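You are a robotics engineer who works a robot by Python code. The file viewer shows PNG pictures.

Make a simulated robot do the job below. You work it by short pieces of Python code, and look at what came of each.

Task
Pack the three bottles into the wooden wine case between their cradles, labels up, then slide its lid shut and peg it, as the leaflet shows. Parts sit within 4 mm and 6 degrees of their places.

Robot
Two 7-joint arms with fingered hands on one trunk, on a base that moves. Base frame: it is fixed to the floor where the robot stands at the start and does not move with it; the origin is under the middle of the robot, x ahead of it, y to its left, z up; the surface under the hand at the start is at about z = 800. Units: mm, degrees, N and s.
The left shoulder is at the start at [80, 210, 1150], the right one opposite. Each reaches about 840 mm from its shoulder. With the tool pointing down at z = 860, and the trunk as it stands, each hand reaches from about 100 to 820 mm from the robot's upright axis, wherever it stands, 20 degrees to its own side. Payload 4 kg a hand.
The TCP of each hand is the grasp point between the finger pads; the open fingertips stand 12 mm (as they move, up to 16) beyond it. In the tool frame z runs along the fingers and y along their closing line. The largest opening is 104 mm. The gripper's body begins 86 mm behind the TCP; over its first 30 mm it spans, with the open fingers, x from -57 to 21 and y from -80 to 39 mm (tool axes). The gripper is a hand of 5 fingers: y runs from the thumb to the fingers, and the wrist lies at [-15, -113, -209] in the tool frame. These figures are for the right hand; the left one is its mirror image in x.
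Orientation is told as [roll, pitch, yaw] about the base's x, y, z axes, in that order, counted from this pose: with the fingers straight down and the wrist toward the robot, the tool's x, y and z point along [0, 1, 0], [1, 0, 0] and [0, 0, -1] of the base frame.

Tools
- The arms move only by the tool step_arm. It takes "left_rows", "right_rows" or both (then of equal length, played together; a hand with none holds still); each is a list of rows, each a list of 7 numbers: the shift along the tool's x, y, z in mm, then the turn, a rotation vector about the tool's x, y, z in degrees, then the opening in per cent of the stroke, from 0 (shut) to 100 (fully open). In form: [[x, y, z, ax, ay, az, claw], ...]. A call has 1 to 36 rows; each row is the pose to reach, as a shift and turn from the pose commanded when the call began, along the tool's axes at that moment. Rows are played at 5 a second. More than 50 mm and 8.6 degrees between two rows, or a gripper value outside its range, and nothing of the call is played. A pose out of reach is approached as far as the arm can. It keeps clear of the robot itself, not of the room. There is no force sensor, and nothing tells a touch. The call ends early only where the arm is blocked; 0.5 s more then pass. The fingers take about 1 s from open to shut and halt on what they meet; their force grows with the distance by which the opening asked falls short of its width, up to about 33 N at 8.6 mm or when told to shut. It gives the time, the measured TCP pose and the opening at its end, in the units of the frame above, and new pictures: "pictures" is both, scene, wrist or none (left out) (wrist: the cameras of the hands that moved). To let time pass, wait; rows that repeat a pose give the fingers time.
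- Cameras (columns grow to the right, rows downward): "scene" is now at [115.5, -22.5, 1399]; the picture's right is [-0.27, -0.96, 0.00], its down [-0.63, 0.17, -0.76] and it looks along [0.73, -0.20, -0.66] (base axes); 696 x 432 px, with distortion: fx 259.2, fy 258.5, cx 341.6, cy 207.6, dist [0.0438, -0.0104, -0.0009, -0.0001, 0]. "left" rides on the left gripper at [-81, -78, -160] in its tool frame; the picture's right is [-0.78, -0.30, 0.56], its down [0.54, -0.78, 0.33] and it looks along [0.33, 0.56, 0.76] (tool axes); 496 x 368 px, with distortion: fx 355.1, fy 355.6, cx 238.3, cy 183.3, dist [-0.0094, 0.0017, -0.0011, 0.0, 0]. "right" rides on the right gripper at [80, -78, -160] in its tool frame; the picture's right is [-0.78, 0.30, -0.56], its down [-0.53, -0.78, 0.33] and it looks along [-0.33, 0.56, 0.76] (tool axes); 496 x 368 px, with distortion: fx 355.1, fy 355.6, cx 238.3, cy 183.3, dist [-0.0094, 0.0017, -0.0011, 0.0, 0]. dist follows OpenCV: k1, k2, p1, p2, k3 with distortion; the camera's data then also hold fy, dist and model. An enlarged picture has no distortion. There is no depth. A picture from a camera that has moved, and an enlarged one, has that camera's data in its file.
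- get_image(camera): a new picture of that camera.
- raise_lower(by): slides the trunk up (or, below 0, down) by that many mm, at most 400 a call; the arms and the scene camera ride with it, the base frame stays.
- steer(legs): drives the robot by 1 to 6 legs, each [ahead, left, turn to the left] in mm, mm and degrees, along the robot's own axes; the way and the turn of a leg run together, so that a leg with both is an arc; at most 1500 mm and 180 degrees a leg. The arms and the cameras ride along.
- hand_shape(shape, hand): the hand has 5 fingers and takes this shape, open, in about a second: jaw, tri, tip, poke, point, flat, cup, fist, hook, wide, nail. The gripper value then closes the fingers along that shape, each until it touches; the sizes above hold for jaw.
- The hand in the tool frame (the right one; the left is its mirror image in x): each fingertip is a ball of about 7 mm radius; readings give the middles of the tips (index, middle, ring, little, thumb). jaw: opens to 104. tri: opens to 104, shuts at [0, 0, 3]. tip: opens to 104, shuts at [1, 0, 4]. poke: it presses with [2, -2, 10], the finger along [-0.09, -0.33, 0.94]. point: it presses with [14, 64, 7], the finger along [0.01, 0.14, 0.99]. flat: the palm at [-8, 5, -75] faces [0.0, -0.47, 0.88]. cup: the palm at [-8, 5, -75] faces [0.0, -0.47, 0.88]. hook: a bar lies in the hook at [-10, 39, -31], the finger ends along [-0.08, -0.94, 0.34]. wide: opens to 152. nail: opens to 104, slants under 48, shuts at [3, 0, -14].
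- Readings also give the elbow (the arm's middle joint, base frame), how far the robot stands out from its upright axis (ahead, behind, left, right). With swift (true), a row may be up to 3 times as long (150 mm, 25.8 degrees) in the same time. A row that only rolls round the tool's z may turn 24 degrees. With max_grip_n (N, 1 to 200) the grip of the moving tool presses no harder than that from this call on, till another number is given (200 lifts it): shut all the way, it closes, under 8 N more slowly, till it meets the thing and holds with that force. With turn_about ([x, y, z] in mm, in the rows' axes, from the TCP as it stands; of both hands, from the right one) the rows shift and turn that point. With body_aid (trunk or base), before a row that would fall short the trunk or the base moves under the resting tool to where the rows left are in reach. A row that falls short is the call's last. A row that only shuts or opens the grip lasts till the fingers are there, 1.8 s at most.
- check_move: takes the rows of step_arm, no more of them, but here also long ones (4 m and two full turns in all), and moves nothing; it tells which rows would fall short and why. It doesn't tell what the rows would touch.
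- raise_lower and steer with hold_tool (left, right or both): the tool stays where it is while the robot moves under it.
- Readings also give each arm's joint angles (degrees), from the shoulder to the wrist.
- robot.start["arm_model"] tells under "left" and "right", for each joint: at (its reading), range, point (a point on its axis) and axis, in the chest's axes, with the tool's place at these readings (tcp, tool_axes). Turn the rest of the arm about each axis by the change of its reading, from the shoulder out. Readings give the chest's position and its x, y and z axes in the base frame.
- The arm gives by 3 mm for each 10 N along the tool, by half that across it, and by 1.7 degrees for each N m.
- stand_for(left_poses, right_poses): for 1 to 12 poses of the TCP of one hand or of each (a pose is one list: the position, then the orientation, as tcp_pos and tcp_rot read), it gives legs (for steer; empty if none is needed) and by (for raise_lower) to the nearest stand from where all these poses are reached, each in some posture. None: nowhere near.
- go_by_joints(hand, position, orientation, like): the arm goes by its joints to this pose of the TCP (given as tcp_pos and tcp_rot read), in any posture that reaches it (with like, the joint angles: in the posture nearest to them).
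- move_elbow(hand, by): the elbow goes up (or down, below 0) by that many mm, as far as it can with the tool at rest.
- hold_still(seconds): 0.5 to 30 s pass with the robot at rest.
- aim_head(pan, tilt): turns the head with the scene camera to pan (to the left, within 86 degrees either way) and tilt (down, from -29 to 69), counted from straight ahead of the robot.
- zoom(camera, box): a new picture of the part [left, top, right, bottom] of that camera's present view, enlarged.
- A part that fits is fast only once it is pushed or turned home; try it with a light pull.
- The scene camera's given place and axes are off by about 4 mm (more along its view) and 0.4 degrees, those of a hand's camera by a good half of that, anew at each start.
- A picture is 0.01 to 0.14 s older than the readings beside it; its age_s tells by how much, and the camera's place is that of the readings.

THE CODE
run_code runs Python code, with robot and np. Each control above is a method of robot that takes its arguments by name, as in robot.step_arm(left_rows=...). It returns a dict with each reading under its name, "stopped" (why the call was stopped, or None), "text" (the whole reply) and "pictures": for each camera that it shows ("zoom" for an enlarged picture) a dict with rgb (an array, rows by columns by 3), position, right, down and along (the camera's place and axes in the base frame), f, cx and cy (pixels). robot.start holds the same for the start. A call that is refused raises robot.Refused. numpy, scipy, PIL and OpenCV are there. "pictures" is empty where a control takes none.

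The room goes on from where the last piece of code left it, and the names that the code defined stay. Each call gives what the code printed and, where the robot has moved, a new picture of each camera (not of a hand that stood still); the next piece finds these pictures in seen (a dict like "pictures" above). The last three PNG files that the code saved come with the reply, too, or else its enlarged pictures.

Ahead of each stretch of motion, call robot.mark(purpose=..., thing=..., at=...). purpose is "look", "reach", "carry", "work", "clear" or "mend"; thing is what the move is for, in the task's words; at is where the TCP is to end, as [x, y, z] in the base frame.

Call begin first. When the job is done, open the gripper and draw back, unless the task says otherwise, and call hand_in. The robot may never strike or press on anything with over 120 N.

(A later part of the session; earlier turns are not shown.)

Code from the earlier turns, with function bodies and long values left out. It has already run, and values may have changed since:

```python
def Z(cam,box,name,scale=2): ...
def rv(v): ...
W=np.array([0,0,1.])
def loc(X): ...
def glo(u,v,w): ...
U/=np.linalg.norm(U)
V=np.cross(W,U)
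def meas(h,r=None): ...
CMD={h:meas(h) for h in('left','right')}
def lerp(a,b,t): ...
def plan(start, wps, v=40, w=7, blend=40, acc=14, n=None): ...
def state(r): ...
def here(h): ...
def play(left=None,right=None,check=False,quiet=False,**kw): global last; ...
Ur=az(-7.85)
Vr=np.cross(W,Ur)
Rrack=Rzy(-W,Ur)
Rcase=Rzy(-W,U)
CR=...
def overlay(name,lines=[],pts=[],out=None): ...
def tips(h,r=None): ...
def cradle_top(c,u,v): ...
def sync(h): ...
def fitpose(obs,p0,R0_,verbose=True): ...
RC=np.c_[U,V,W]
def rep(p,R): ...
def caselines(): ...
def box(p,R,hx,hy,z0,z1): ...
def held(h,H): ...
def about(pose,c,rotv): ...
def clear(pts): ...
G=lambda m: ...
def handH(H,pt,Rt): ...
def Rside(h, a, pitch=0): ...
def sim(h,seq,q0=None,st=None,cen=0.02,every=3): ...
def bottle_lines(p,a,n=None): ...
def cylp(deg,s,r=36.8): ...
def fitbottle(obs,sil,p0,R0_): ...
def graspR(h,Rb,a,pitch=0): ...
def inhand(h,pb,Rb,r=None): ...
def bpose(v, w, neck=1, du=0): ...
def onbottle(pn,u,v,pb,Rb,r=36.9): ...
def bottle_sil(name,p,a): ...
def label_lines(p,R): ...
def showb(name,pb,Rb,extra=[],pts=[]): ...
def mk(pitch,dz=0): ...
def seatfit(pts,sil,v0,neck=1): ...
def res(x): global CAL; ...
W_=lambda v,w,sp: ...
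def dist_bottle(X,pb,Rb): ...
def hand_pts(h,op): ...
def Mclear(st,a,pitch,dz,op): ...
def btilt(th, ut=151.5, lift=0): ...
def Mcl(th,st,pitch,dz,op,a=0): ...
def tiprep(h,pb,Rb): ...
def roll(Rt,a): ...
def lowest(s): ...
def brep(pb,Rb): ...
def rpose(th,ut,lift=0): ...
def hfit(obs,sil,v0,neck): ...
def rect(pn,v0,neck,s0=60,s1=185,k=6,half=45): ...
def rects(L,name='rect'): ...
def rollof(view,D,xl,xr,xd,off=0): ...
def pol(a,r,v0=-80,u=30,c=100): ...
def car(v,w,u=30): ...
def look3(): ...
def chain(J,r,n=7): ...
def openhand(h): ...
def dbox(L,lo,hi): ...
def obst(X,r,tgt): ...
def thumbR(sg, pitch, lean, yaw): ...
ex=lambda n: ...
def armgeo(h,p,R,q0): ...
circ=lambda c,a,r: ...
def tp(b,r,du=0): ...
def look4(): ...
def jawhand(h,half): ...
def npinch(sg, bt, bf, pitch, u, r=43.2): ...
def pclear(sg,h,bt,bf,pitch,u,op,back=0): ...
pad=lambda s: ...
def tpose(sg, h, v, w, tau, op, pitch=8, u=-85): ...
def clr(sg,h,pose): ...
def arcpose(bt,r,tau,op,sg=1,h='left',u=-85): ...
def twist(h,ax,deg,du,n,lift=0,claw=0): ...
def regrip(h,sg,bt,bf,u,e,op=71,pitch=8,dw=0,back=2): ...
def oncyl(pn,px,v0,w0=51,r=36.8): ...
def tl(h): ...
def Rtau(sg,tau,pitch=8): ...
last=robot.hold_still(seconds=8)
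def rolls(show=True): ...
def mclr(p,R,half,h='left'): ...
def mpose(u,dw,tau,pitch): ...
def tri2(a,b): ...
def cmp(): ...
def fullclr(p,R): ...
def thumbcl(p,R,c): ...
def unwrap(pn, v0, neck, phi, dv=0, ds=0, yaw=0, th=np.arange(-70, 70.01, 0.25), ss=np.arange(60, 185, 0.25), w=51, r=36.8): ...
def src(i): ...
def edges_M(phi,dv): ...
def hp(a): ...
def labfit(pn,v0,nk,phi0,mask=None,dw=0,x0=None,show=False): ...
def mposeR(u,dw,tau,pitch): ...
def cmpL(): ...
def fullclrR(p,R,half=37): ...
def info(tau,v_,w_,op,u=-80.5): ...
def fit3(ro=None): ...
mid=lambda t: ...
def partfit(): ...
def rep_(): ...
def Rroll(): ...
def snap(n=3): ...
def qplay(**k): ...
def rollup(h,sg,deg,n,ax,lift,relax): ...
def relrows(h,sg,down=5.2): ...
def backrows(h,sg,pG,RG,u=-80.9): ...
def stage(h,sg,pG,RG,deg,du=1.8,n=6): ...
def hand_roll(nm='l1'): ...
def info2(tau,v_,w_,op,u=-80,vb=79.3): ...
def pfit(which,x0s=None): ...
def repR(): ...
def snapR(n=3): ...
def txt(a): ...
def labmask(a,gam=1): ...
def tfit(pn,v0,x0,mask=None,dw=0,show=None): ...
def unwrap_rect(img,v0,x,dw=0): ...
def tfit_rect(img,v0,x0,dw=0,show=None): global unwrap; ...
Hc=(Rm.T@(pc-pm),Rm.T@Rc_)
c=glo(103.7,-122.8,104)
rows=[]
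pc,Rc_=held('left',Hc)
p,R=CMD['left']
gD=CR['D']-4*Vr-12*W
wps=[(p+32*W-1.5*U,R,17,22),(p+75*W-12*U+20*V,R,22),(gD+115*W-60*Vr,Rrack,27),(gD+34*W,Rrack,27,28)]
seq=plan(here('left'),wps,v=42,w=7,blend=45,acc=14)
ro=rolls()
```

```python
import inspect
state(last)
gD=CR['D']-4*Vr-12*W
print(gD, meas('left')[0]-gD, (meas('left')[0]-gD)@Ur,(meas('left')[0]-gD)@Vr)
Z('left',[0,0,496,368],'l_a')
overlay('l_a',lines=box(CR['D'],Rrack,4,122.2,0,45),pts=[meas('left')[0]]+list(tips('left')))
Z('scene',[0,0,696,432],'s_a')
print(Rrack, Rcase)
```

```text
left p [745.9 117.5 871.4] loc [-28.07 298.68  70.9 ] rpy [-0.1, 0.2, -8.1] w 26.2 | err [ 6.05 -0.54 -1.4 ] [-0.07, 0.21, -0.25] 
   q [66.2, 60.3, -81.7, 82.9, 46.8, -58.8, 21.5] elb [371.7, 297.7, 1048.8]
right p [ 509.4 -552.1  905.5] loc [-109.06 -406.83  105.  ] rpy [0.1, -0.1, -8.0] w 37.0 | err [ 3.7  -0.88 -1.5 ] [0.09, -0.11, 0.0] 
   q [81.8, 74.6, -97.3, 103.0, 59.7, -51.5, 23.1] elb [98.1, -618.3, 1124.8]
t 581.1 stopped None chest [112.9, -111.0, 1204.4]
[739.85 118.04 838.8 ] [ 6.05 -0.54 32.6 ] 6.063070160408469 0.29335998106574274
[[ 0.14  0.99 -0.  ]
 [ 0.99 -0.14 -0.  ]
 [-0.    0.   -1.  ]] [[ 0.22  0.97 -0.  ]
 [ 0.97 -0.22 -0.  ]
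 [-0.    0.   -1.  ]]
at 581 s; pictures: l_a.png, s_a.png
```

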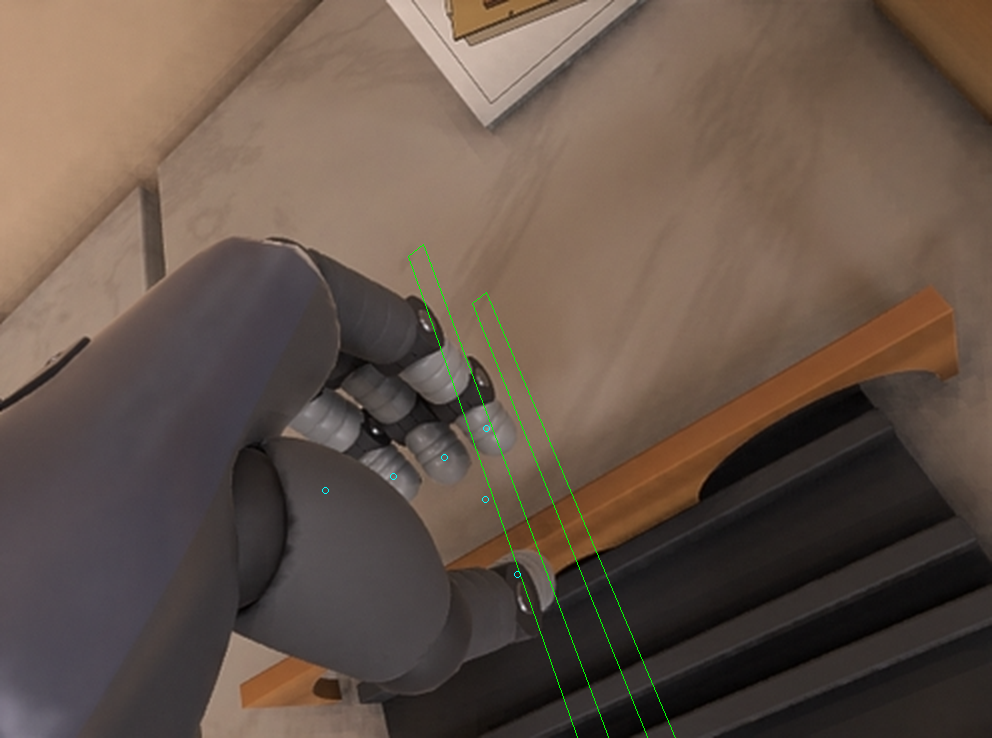

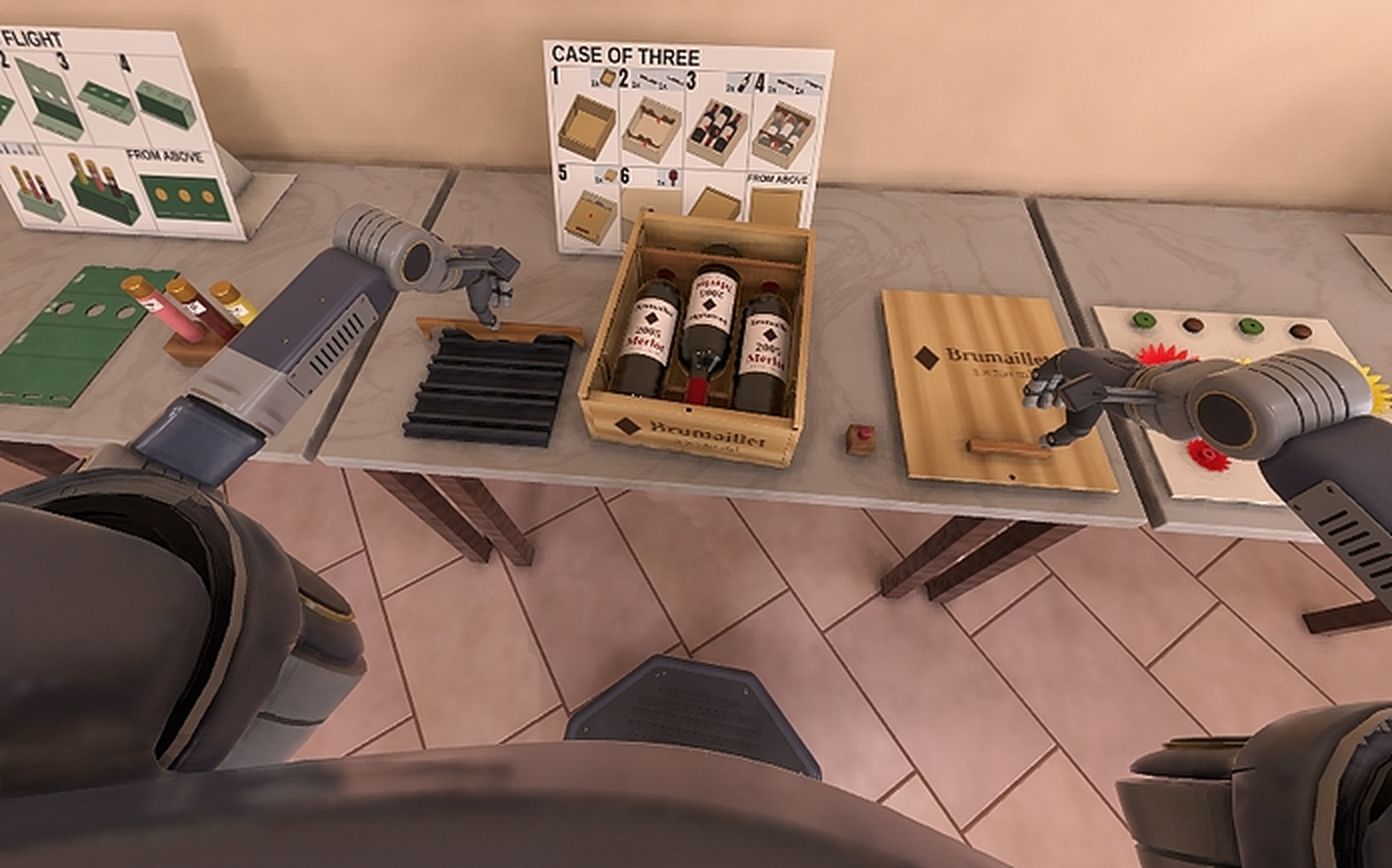

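```python
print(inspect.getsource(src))
import linecache
n=0
ks=[]
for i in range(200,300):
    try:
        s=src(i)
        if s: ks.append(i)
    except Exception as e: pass
print(ks[-5:])
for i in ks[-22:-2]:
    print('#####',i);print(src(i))
```

```text
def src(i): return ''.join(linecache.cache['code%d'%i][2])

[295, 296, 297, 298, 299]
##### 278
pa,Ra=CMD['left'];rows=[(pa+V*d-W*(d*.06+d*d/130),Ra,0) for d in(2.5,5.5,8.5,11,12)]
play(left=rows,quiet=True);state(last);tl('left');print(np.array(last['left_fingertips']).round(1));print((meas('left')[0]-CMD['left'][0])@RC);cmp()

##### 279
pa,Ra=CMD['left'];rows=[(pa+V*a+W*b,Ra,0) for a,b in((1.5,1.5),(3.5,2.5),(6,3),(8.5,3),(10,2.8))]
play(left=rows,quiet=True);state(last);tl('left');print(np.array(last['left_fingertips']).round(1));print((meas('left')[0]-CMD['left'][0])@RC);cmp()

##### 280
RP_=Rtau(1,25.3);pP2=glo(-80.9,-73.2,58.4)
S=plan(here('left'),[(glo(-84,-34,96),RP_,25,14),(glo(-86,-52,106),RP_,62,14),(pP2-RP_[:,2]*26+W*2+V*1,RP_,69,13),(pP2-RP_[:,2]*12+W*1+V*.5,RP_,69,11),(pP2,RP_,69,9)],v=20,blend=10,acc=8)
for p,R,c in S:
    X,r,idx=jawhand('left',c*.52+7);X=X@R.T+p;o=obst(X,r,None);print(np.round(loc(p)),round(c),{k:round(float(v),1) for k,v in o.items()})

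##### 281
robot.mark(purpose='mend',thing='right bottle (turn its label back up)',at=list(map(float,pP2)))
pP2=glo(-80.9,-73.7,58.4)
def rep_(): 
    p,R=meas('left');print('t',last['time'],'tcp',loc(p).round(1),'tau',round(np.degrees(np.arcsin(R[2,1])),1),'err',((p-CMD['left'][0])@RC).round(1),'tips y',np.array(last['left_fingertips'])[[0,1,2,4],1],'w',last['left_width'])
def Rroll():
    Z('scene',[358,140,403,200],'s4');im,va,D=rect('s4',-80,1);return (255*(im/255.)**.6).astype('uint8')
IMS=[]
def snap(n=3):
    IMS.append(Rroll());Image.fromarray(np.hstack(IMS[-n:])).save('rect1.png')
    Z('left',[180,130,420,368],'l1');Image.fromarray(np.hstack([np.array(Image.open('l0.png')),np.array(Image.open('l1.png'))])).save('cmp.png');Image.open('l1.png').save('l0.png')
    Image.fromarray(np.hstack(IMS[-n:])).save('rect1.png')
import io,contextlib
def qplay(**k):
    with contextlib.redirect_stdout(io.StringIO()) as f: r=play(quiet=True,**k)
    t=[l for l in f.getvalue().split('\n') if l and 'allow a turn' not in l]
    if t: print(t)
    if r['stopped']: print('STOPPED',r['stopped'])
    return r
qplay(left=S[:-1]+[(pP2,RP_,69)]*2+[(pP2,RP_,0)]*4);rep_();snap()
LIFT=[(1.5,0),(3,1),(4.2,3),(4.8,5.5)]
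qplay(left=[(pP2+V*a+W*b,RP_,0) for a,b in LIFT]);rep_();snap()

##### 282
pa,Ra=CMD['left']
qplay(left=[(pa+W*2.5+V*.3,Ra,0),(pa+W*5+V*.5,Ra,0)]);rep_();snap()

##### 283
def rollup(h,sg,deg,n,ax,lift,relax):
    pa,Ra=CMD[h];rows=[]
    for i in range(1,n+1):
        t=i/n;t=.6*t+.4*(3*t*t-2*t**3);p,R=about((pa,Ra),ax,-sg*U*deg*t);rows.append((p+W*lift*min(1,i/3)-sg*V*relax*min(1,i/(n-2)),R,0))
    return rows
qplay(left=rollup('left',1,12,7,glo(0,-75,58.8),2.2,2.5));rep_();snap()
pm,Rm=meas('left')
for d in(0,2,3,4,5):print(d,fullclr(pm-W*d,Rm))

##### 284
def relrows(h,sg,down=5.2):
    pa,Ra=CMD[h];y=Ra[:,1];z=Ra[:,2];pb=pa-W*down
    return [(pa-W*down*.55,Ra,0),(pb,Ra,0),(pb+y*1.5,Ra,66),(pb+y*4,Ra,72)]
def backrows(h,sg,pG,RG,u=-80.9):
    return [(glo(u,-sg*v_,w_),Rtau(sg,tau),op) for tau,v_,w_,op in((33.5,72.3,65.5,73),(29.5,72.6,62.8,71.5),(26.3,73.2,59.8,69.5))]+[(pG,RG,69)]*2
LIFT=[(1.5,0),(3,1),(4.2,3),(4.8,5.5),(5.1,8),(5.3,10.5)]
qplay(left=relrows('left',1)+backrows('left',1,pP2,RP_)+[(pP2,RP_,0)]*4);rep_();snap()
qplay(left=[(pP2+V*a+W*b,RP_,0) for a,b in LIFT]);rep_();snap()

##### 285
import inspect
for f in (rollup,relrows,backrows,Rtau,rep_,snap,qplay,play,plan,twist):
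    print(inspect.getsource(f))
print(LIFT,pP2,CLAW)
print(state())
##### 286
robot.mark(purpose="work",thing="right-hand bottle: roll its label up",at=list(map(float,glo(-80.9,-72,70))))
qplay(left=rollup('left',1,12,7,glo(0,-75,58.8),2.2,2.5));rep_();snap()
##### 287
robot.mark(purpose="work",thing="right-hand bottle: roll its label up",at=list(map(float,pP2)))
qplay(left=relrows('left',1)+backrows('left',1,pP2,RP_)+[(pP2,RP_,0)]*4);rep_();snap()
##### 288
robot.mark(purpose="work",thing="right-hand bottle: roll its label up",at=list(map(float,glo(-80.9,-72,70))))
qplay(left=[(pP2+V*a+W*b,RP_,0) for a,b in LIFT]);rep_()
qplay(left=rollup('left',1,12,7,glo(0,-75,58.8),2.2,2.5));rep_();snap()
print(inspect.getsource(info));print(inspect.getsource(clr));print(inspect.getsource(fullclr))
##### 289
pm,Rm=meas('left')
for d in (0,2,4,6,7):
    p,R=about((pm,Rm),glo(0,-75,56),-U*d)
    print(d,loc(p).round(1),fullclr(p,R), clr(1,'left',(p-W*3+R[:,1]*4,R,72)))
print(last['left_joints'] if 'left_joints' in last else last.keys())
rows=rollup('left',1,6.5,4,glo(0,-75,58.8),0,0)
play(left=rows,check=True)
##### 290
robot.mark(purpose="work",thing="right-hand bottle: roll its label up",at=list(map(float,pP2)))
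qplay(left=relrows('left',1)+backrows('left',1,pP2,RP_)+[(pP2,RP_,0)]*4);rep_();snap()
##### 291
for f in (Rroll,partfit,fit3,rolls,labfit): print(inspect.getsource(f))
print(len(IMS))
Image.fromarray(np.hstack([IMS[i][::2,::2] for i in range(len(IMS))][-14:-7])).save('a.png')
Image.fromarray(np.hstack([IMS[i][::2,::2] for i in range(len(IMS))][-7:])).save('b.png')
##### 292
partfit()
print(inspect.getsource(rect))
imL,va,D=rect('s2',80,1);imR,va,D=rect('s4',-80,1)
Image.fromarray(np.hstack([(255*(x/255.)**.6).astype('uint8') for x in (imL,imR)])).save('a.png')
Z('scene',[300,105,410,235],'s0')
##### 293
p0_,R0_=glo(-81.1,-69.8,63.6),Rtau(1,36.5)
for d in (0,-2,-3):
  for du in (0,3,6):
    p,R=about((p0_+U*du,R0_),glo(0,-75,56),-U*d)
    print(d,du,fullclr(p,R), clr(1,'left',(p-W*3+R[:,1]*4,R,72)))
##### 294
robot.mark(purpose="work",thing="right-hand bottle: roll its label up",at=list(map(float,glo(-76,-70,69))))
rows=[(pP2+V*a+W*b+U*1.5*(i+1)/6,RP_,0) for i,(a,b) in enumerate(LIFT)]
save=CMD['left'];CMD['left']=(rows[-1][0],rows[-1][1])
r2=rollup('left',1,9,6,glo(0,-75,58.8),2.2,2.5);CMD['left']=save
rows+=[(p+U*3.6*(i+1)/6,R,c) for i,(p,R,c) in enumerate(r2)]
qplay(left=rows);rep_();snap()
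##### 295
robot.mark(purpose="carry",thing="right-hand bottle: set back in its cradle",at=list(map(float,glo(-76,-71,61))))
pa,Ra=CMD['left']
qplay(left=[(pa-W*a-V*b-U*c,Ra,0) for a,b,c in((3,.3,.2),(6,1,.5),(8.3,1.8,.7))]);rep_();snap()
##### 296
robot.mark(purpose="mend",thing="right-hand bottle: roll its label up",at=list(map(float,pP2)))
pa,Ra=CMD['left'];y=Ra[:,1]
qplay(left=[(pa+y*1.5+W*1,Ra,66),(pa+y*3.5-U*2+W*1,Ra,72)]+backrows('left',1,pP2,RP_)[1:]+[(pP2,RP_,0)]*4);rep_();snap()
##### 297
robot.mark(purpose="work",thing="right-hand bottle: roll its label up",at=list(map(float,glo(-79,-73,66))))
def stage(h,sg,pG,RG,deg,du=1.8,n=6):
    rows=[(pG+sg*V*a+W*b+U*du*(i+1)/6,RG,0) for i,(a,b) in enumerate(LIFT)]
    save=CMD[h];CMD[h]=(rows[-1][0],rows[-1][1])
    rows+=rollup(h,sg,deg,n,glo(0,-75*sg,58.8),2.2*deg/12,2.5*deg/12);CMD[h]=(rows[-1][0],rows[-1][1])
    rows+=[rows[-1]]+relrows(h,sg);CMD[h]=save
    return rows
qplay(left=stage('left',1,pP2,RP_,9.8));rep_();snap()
at 581 s; pictures: none, as the robot has not moved
```

```python
RK=np.c_[Ur,Vr,W]
Z('left',[100,120,496,368],'l_a')
overlay('l_a',lines=box(CR['D'],RK,4,122.2,0,-45),pts=list(tips('left')))
Z('scene',[195,135,305,200],'s_a')
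overlay('s_a',lines=box(CR['D'],RK,4,122.2,0,-45),pts=list(tips('left')))
```

```text
at 581 s; pictures: l_a.png, s_a.png
```

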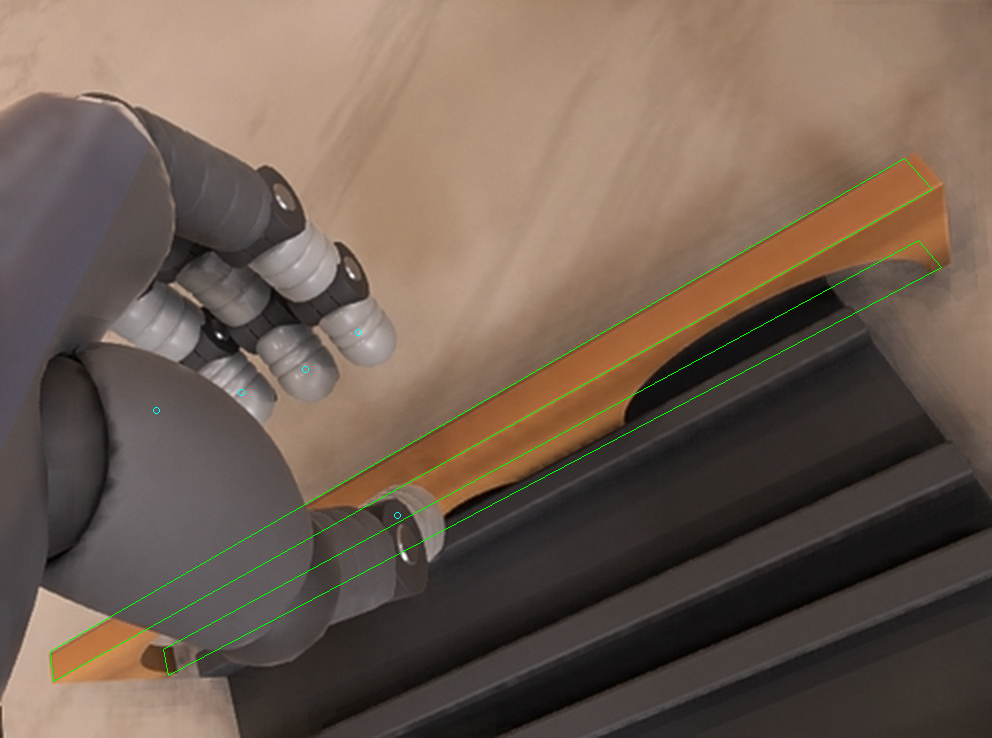

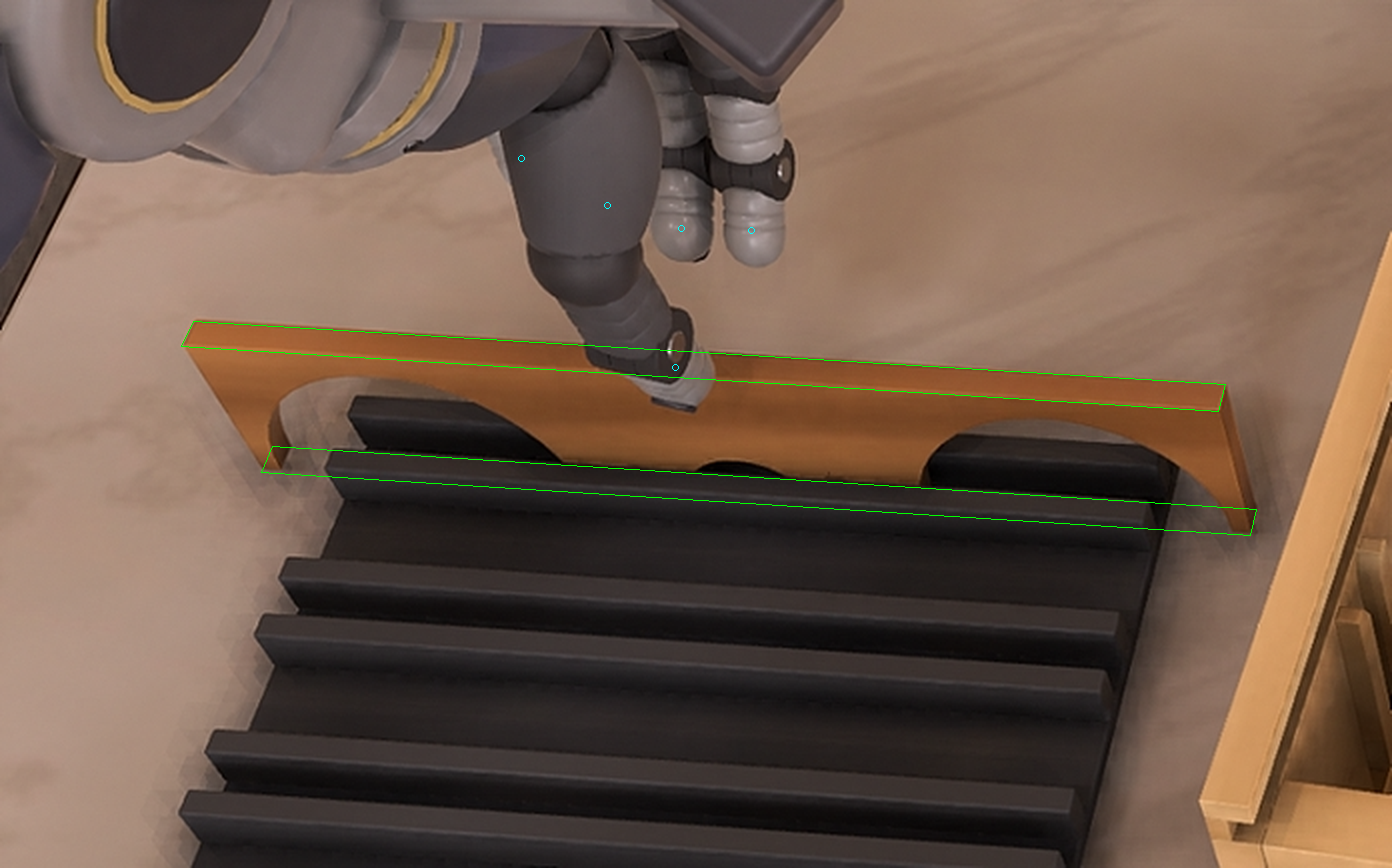

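```python
sync('left');p,R=CMD['left']
gD=CR['D']-4.5*Vr-11.5*W
robot.mark(purpose='reach',thing='upper cradle for the near end',at=list(map(float,gD)))
seq=plan(here('left'),[(gD+16*W,Rrack,25),(gD,Rrack,22)],v=13,blend=8,acc=8)
print(len(seq))
qplay(left=seq)
e=(meas('left')[0]-gD)@RK;print(e,last['time'])
```

```text
4
[-2.96 -1.86  0.2 ] 582.4
at 582 s; pictures: scene, left
```

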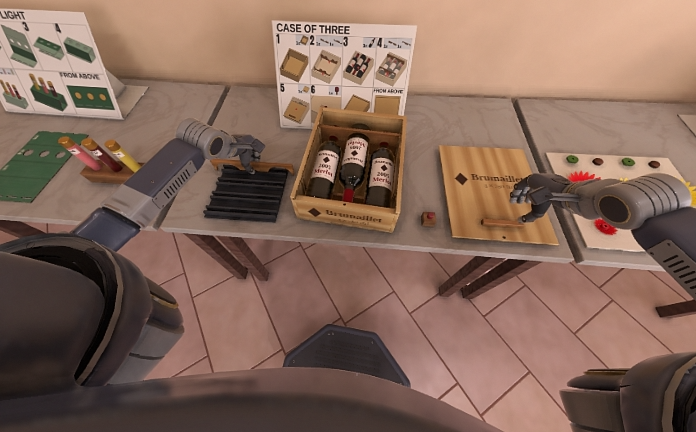

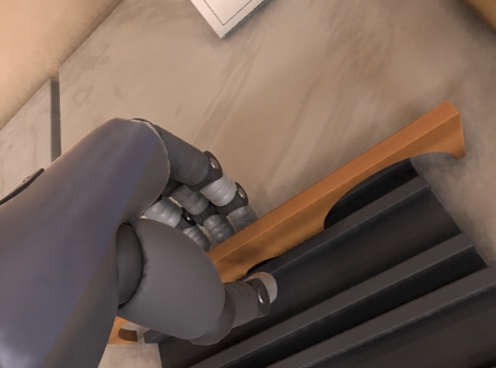

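```python
p,R=CMD['left'];p1=p+2.4*Ur+1.4*Vr
qplay(left=[(p1,R,12),(p1,R,0),(p1,R,0),(p1,R,0)])
print((meas('left')[0]-gD)@RK,last['left_width'],np.array(last['left_fingertips']))
Z('scene',[195,135,305,200],'s_a')
overlay('s_a',lines=box(CR['D'],RK,4,122.2,0,-45),pts=list(tips('left')))
```

```text
[ 1.12  0.01 -0.3 ] 2.0 [[ -4.3   7.9   3.8]
 [ 11.6   7.5   3.4]
 [ 28.3   6.9   1.3]
 [ 43.3   5.9 -11.6]
 [  0.1 -10.1   2.9]]
at 584 s; pictures: scene, left, s_a.png
```

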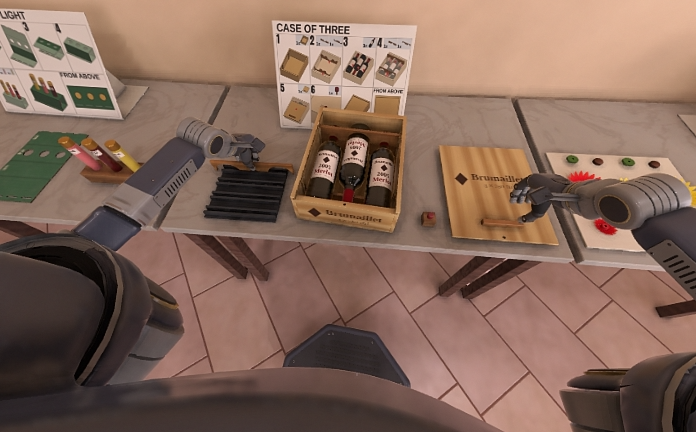

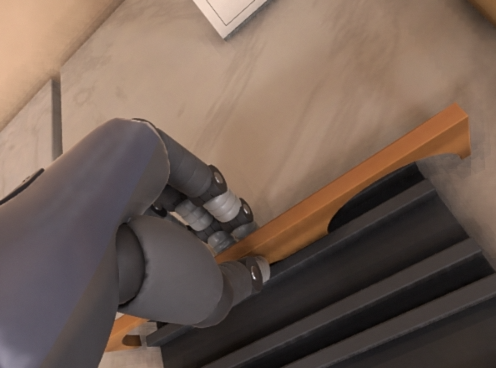

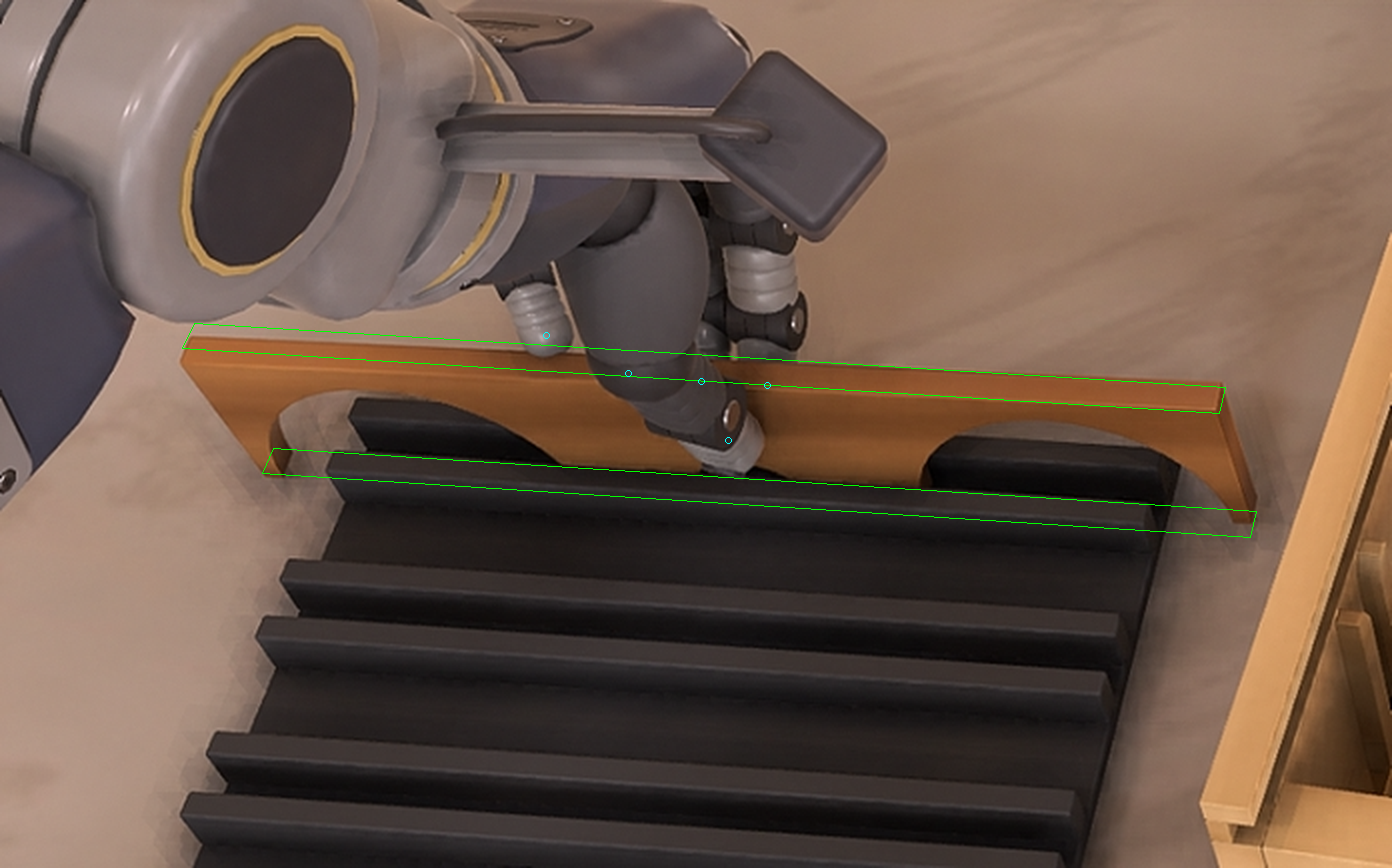

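```python
p,R=CMD['left']
tg=glo(-103.7,-4.5,150)
wps=[(p+45*W,R,0,18),(p+135*W-12*Vr-8*Ur,R,0),(glo(-98,70,172),Rcase,0),(tg,Rcase,0,22)]
seq=plan(here('left'),wps,v=40,w=7,blend=45,acc=11)
for s_ in seq:
    c=s_[0]+11.5*W+4.5*s_[1][:,0]
    print(loc(c-122.2*s_[1][:,0]-45*W).round(),end=' ')
robot.mark(purpose='carry',thing='upper cradle for the near end',at=list(map(float,glo(-103.7,-4.5,86))))
qplay(left=seq);print(last['time'],(meas('left')[0]-CMD['left'][0])@RC,np.array(last['left_fingertips']))
Z('scene',[280,120,420,215],'s7');Z('left',[100,20,496,368],'l7')
```

```text
[-21. 182.  13.] [-21. 182.  30.] [-22. 181.  54.] [-24. 177.  87.] [-29. 165. 124.] [-40. 132. 140.] [-52.  94. 140.] [-64.  57. 139.] [-76.  19. 139.] [-88. -18. 139.] [-96. -50. 135.] [-100.  -76.  130.] [-102.  -97.  124.] [-103. -114.  119.] [-104. -122.  116.] 588.1 [-1.84 -0.8   2.8 ] [[ -5.7   8.5   3.7]
 [ 12.    6.8   3.7]
 [ 27.3   4.7   0.1]
 [ 41.7   5.4 -13.1]
 [ -0.7  -8.4   2.6]]
at 588 s; pictures: scene, left, s7.png, l7.png
```

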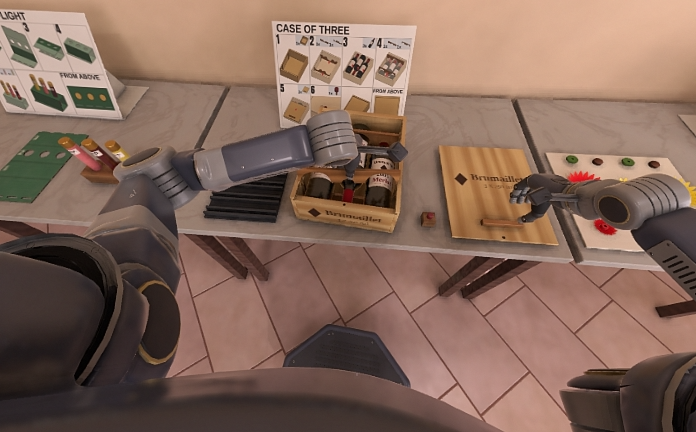

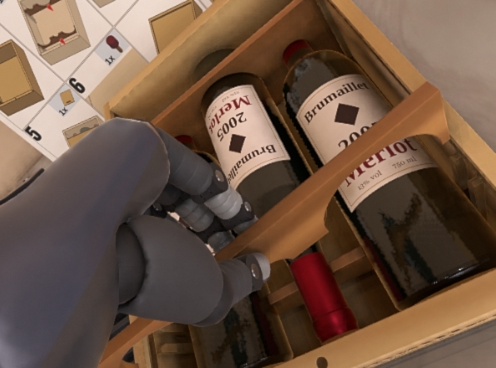

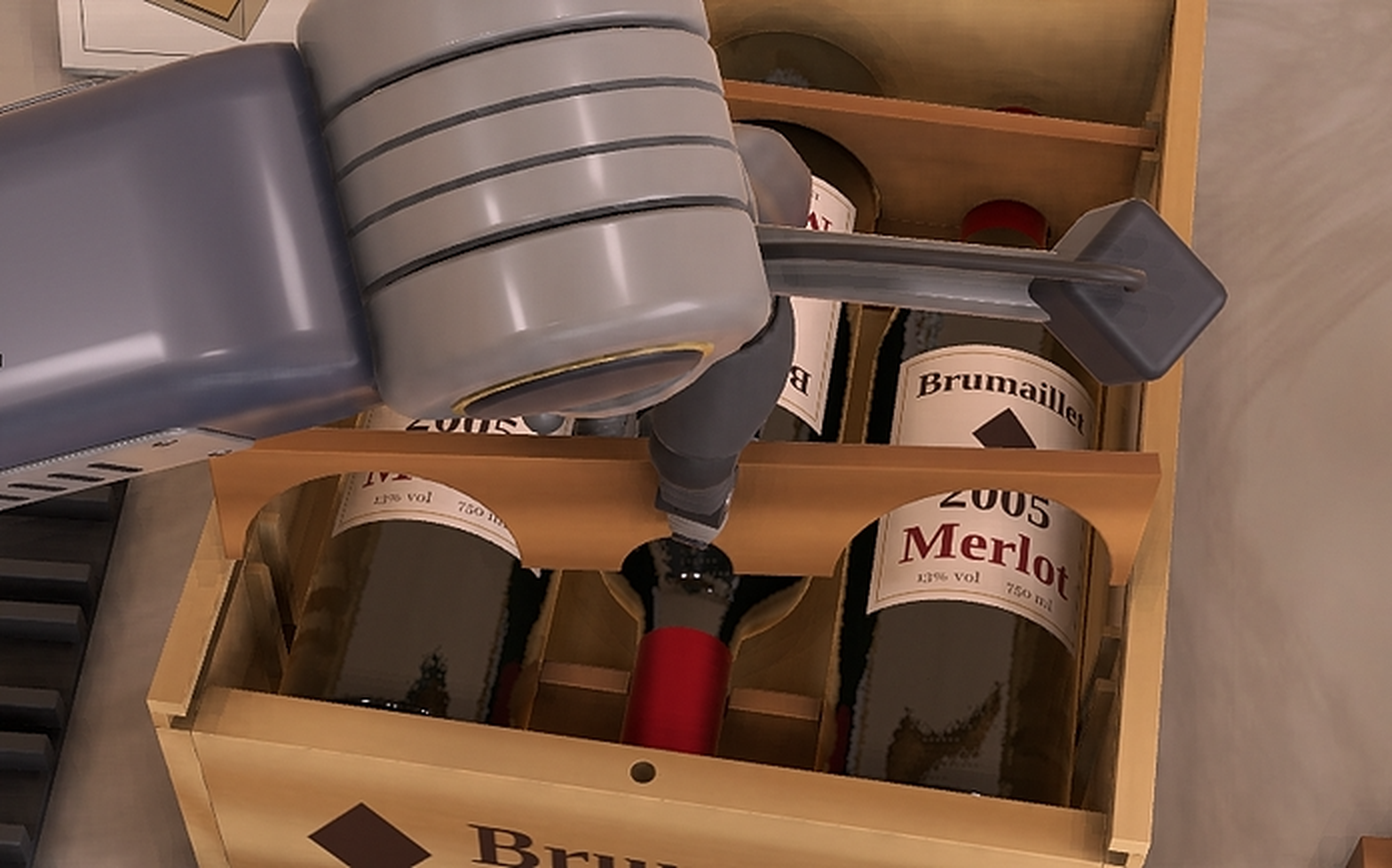

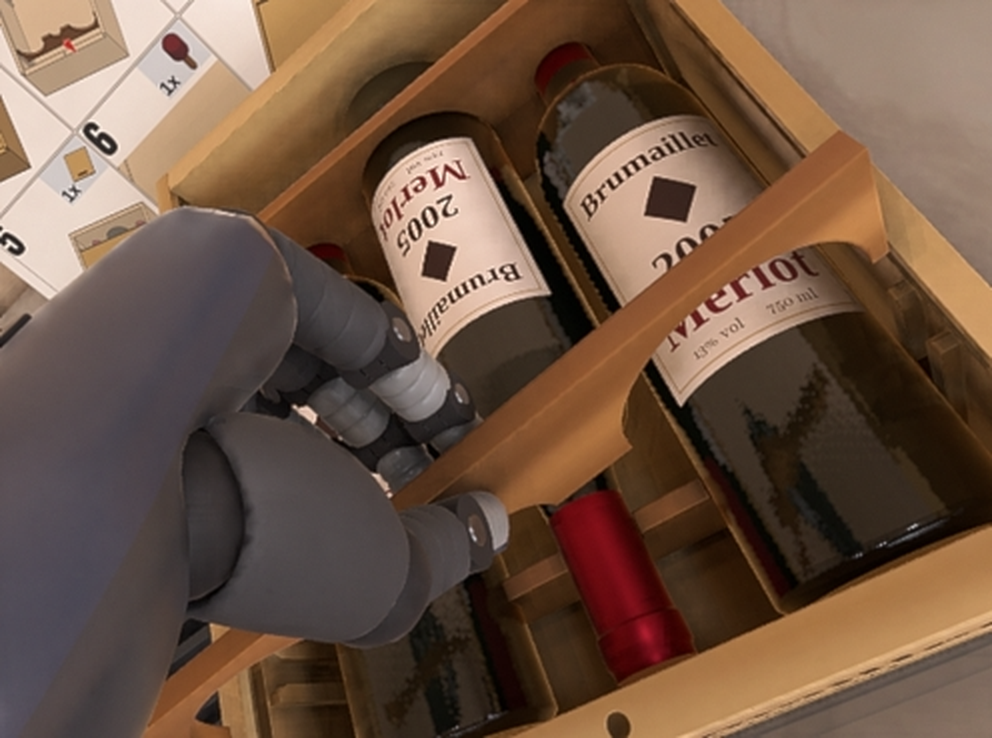

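```python
obs=[((-4,122.2,-45),'s7',227,558),((-4,117.5,-45),'s7',243,559),((-4,42.5,-45),'s7',522,567),((-4,15.5,-45),'s7',622,571),((-4,-15.5,-45),'s7',735,574),((-4,-42.5,-45),'s7',834,576),((-4,-117.5,-45),'s7',1111,585),((-4,-122.2,-45),'s7',1128,585),((-4,-122.2,0),'s7',1161,478),((4,-122.2,0),'s7',1158,454),((-4,122.2,0),'s7',209,451),
((4,-122.2,0),'l7',839,129),((-4,-122.2,0),'l7',869,148),((-4,-122.2,-45),'l7',888,253),((-4,-117.5,-45),'l7',873,263),((-4,-42.5,-45),'l7',631,448),((-4,-15.5,-45),'l7',549,511)]
pc,Rc_=fitpose(obs,glo(-104,0,163),RC);rep(pc,Rc_)
for a in(122.2,-122.2): print(loc(pc+Rc_@[0,a,-45]))
print([(Rc_.T@(t-pc)).round(1) for t in tips('left')])
overlay('l7',caselines()+box(pc,Rc_,4,122.2,0,-45));overlay('s7',caselines()+box(pc,Rc_,4,122.2,0,-45))
```

```text
res [-1, 1, 0, 0, -1, 1, -1, 0, 1, 0, 1, 1, 1, 0, 2, 0, 4, 0, 4, 0, -4, -2, 0, 1, -1, 3, 0, -1, -2, 2, -2, 0, 3, -5]
loc [-107.65   -2.08  166.06] rot(u,v,w) [1.56, 0.68, 8.8]
[-126.95  119.82  124.51]
[ -89.62 -121.62  117.65]
[array([  9.3, -10.9, -16.6]), array([ 10.3,   6.9, -17.1]), array([ 10.5,  22.4, -13.9]), array([13.2, 36.9, -1. ]), array([ -6.7,  -3.4, -15.8])]
at 588 s; pictures: l7.png, s7.png
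```

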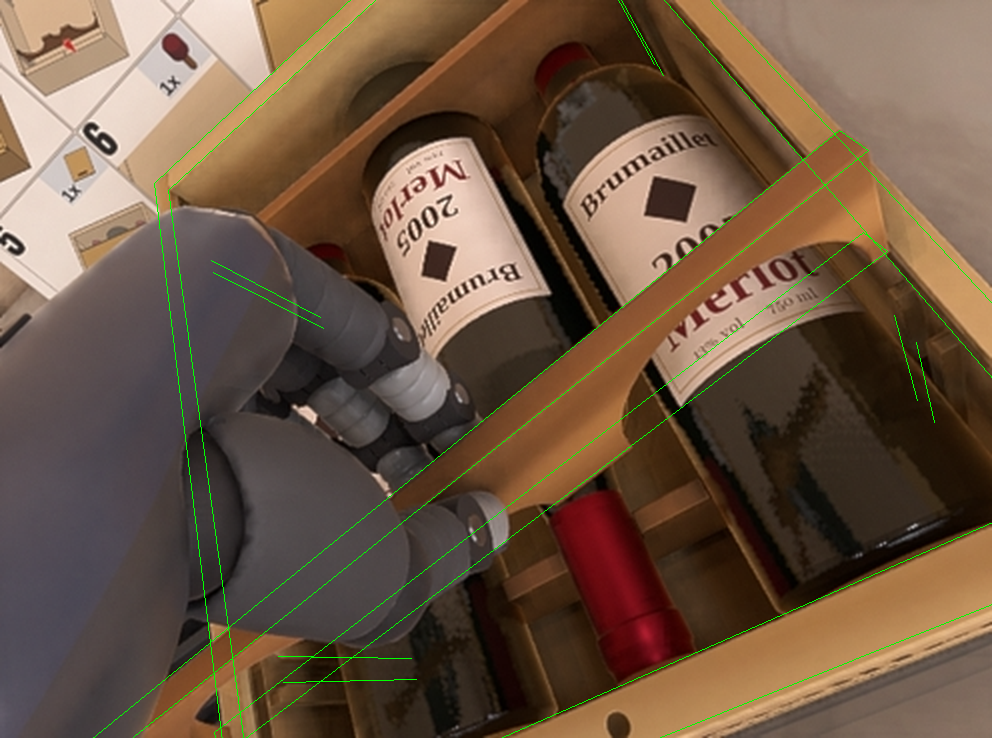

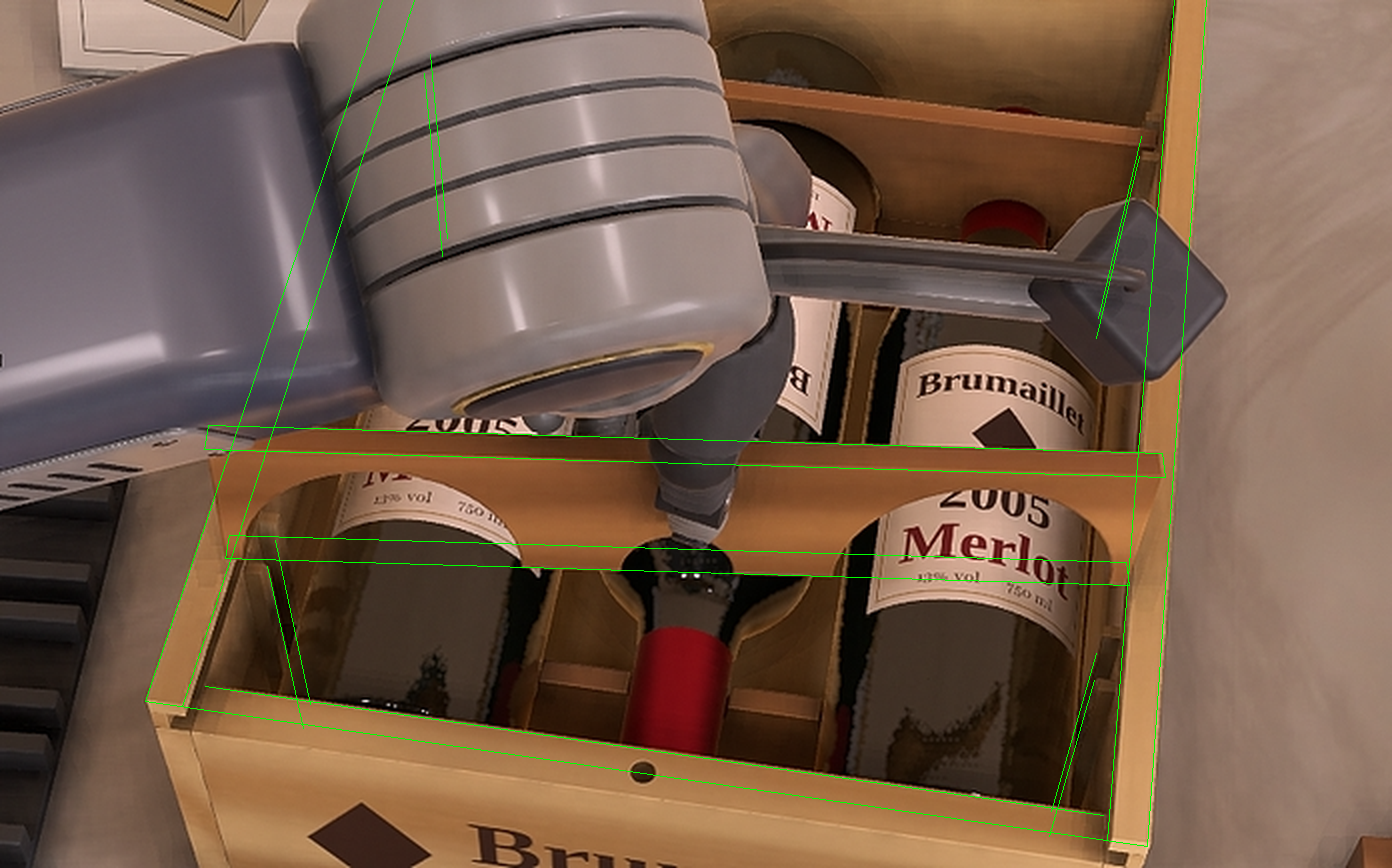

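```python
pm,Rm=meas('left');Hc=(Rm.T@(pc-pm),Rm.T@Rc_)
Rt=rv(2.0*U)@RC;pt=glo(-103.7,-120.8,106)-Rt@[0,-122.2,-45]
sync('left');p,R=handH(Hc,pt,Rt);print(loc(p),loc(pm))
seq=plan(here('left'),[(p+7*W+.5*V,lerp((p,Rm,0),(p,R,0),.9)[1],0),(p,R,0)],v=8,w=3,acc=5,blend=3);print(len(seq))
for s_ in seq:
    c,Q=s_[0]+s_[1]@Hc[0],s_[1]@Hc[1];print([loc(c+Q@[0,a,-45]).round(1) for a in (122.2,-122.2)])
play(left=seq,check=True)
```

```text
[-101.97   -3.66  141.97] [-105.54   -5.3   152.8 ]
5
[array([-122.9,  120.8,  123.9]), array([ -91.9, -121.5,  116.8])]
[array([-116.6,  122.1,  123. ]), array([ -95.6, -121.3,  115.4])]
[array([-110.1,  123.2,  122.1]), array([ -99.4, -120.8,  114.1])]
[array([-104.8,  123.7,  118.5]), array([-102.7, -120.5,  110.1])]
[array([-103.7,  123.5,  114.5]), array([-103.7, -120.8,  106. ])]
5 rows; every row is in reach
left fingertips at the last pose, as now bent (base frame): [[614.0, -171.0, 936.0], [619.0, -153.0, 936.0], [622.0, -139.0, 941.0], [628.0, -125.0, 954.0], [599.0, -159.0, 937.0]]
at 588 s; pictures: scene
```

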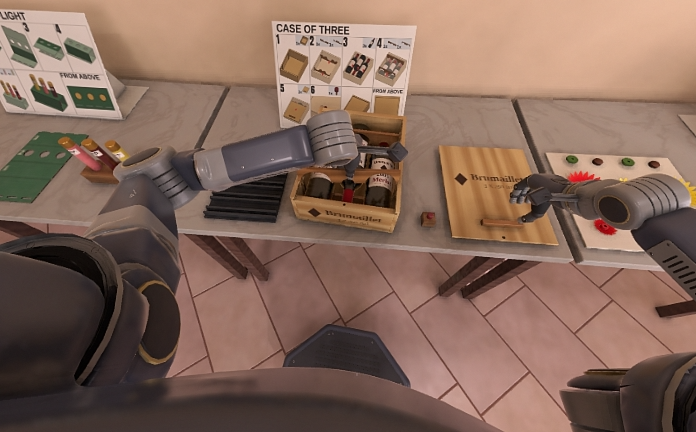

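```python
qplay(left=seq);pc,Rc_=held('left',Hc);rep(pc,Rc_);print(last['time'],np.array(last['left_fingertips']))
for a in(122.2,-122.2): print(loc(pc+Rc_@[0,a,-45]))
Z('scene',[285,155,325,205],'s7l');Z('scene',[372,160,412,210],'s7r');Z('left',[330,50,496,250],'l7')
for n in('s7l','s7r','l7'): overlay(n,caselines()+box(pc,Rc_,4,122.2,0,-45))
```

```text
loc [-102.97   -3.14  153.66] rot(u,v,w) [1.93, 0.01, -0.09]
589.7 [[ -7.3   8.9   3.7]
 [ 12.    6.8   3.7]
 [ 27.2   6.3   0.1]
 [ 41.7   5.4 -13.1]
 [ -0.7  -8.4   2.6]]
[-102.77  120.5   112.8 ]
[-103.17 -123.76  104.58]
at 590 s; pictures: scene, left, s7l.png, s7r.png, l7.png
```

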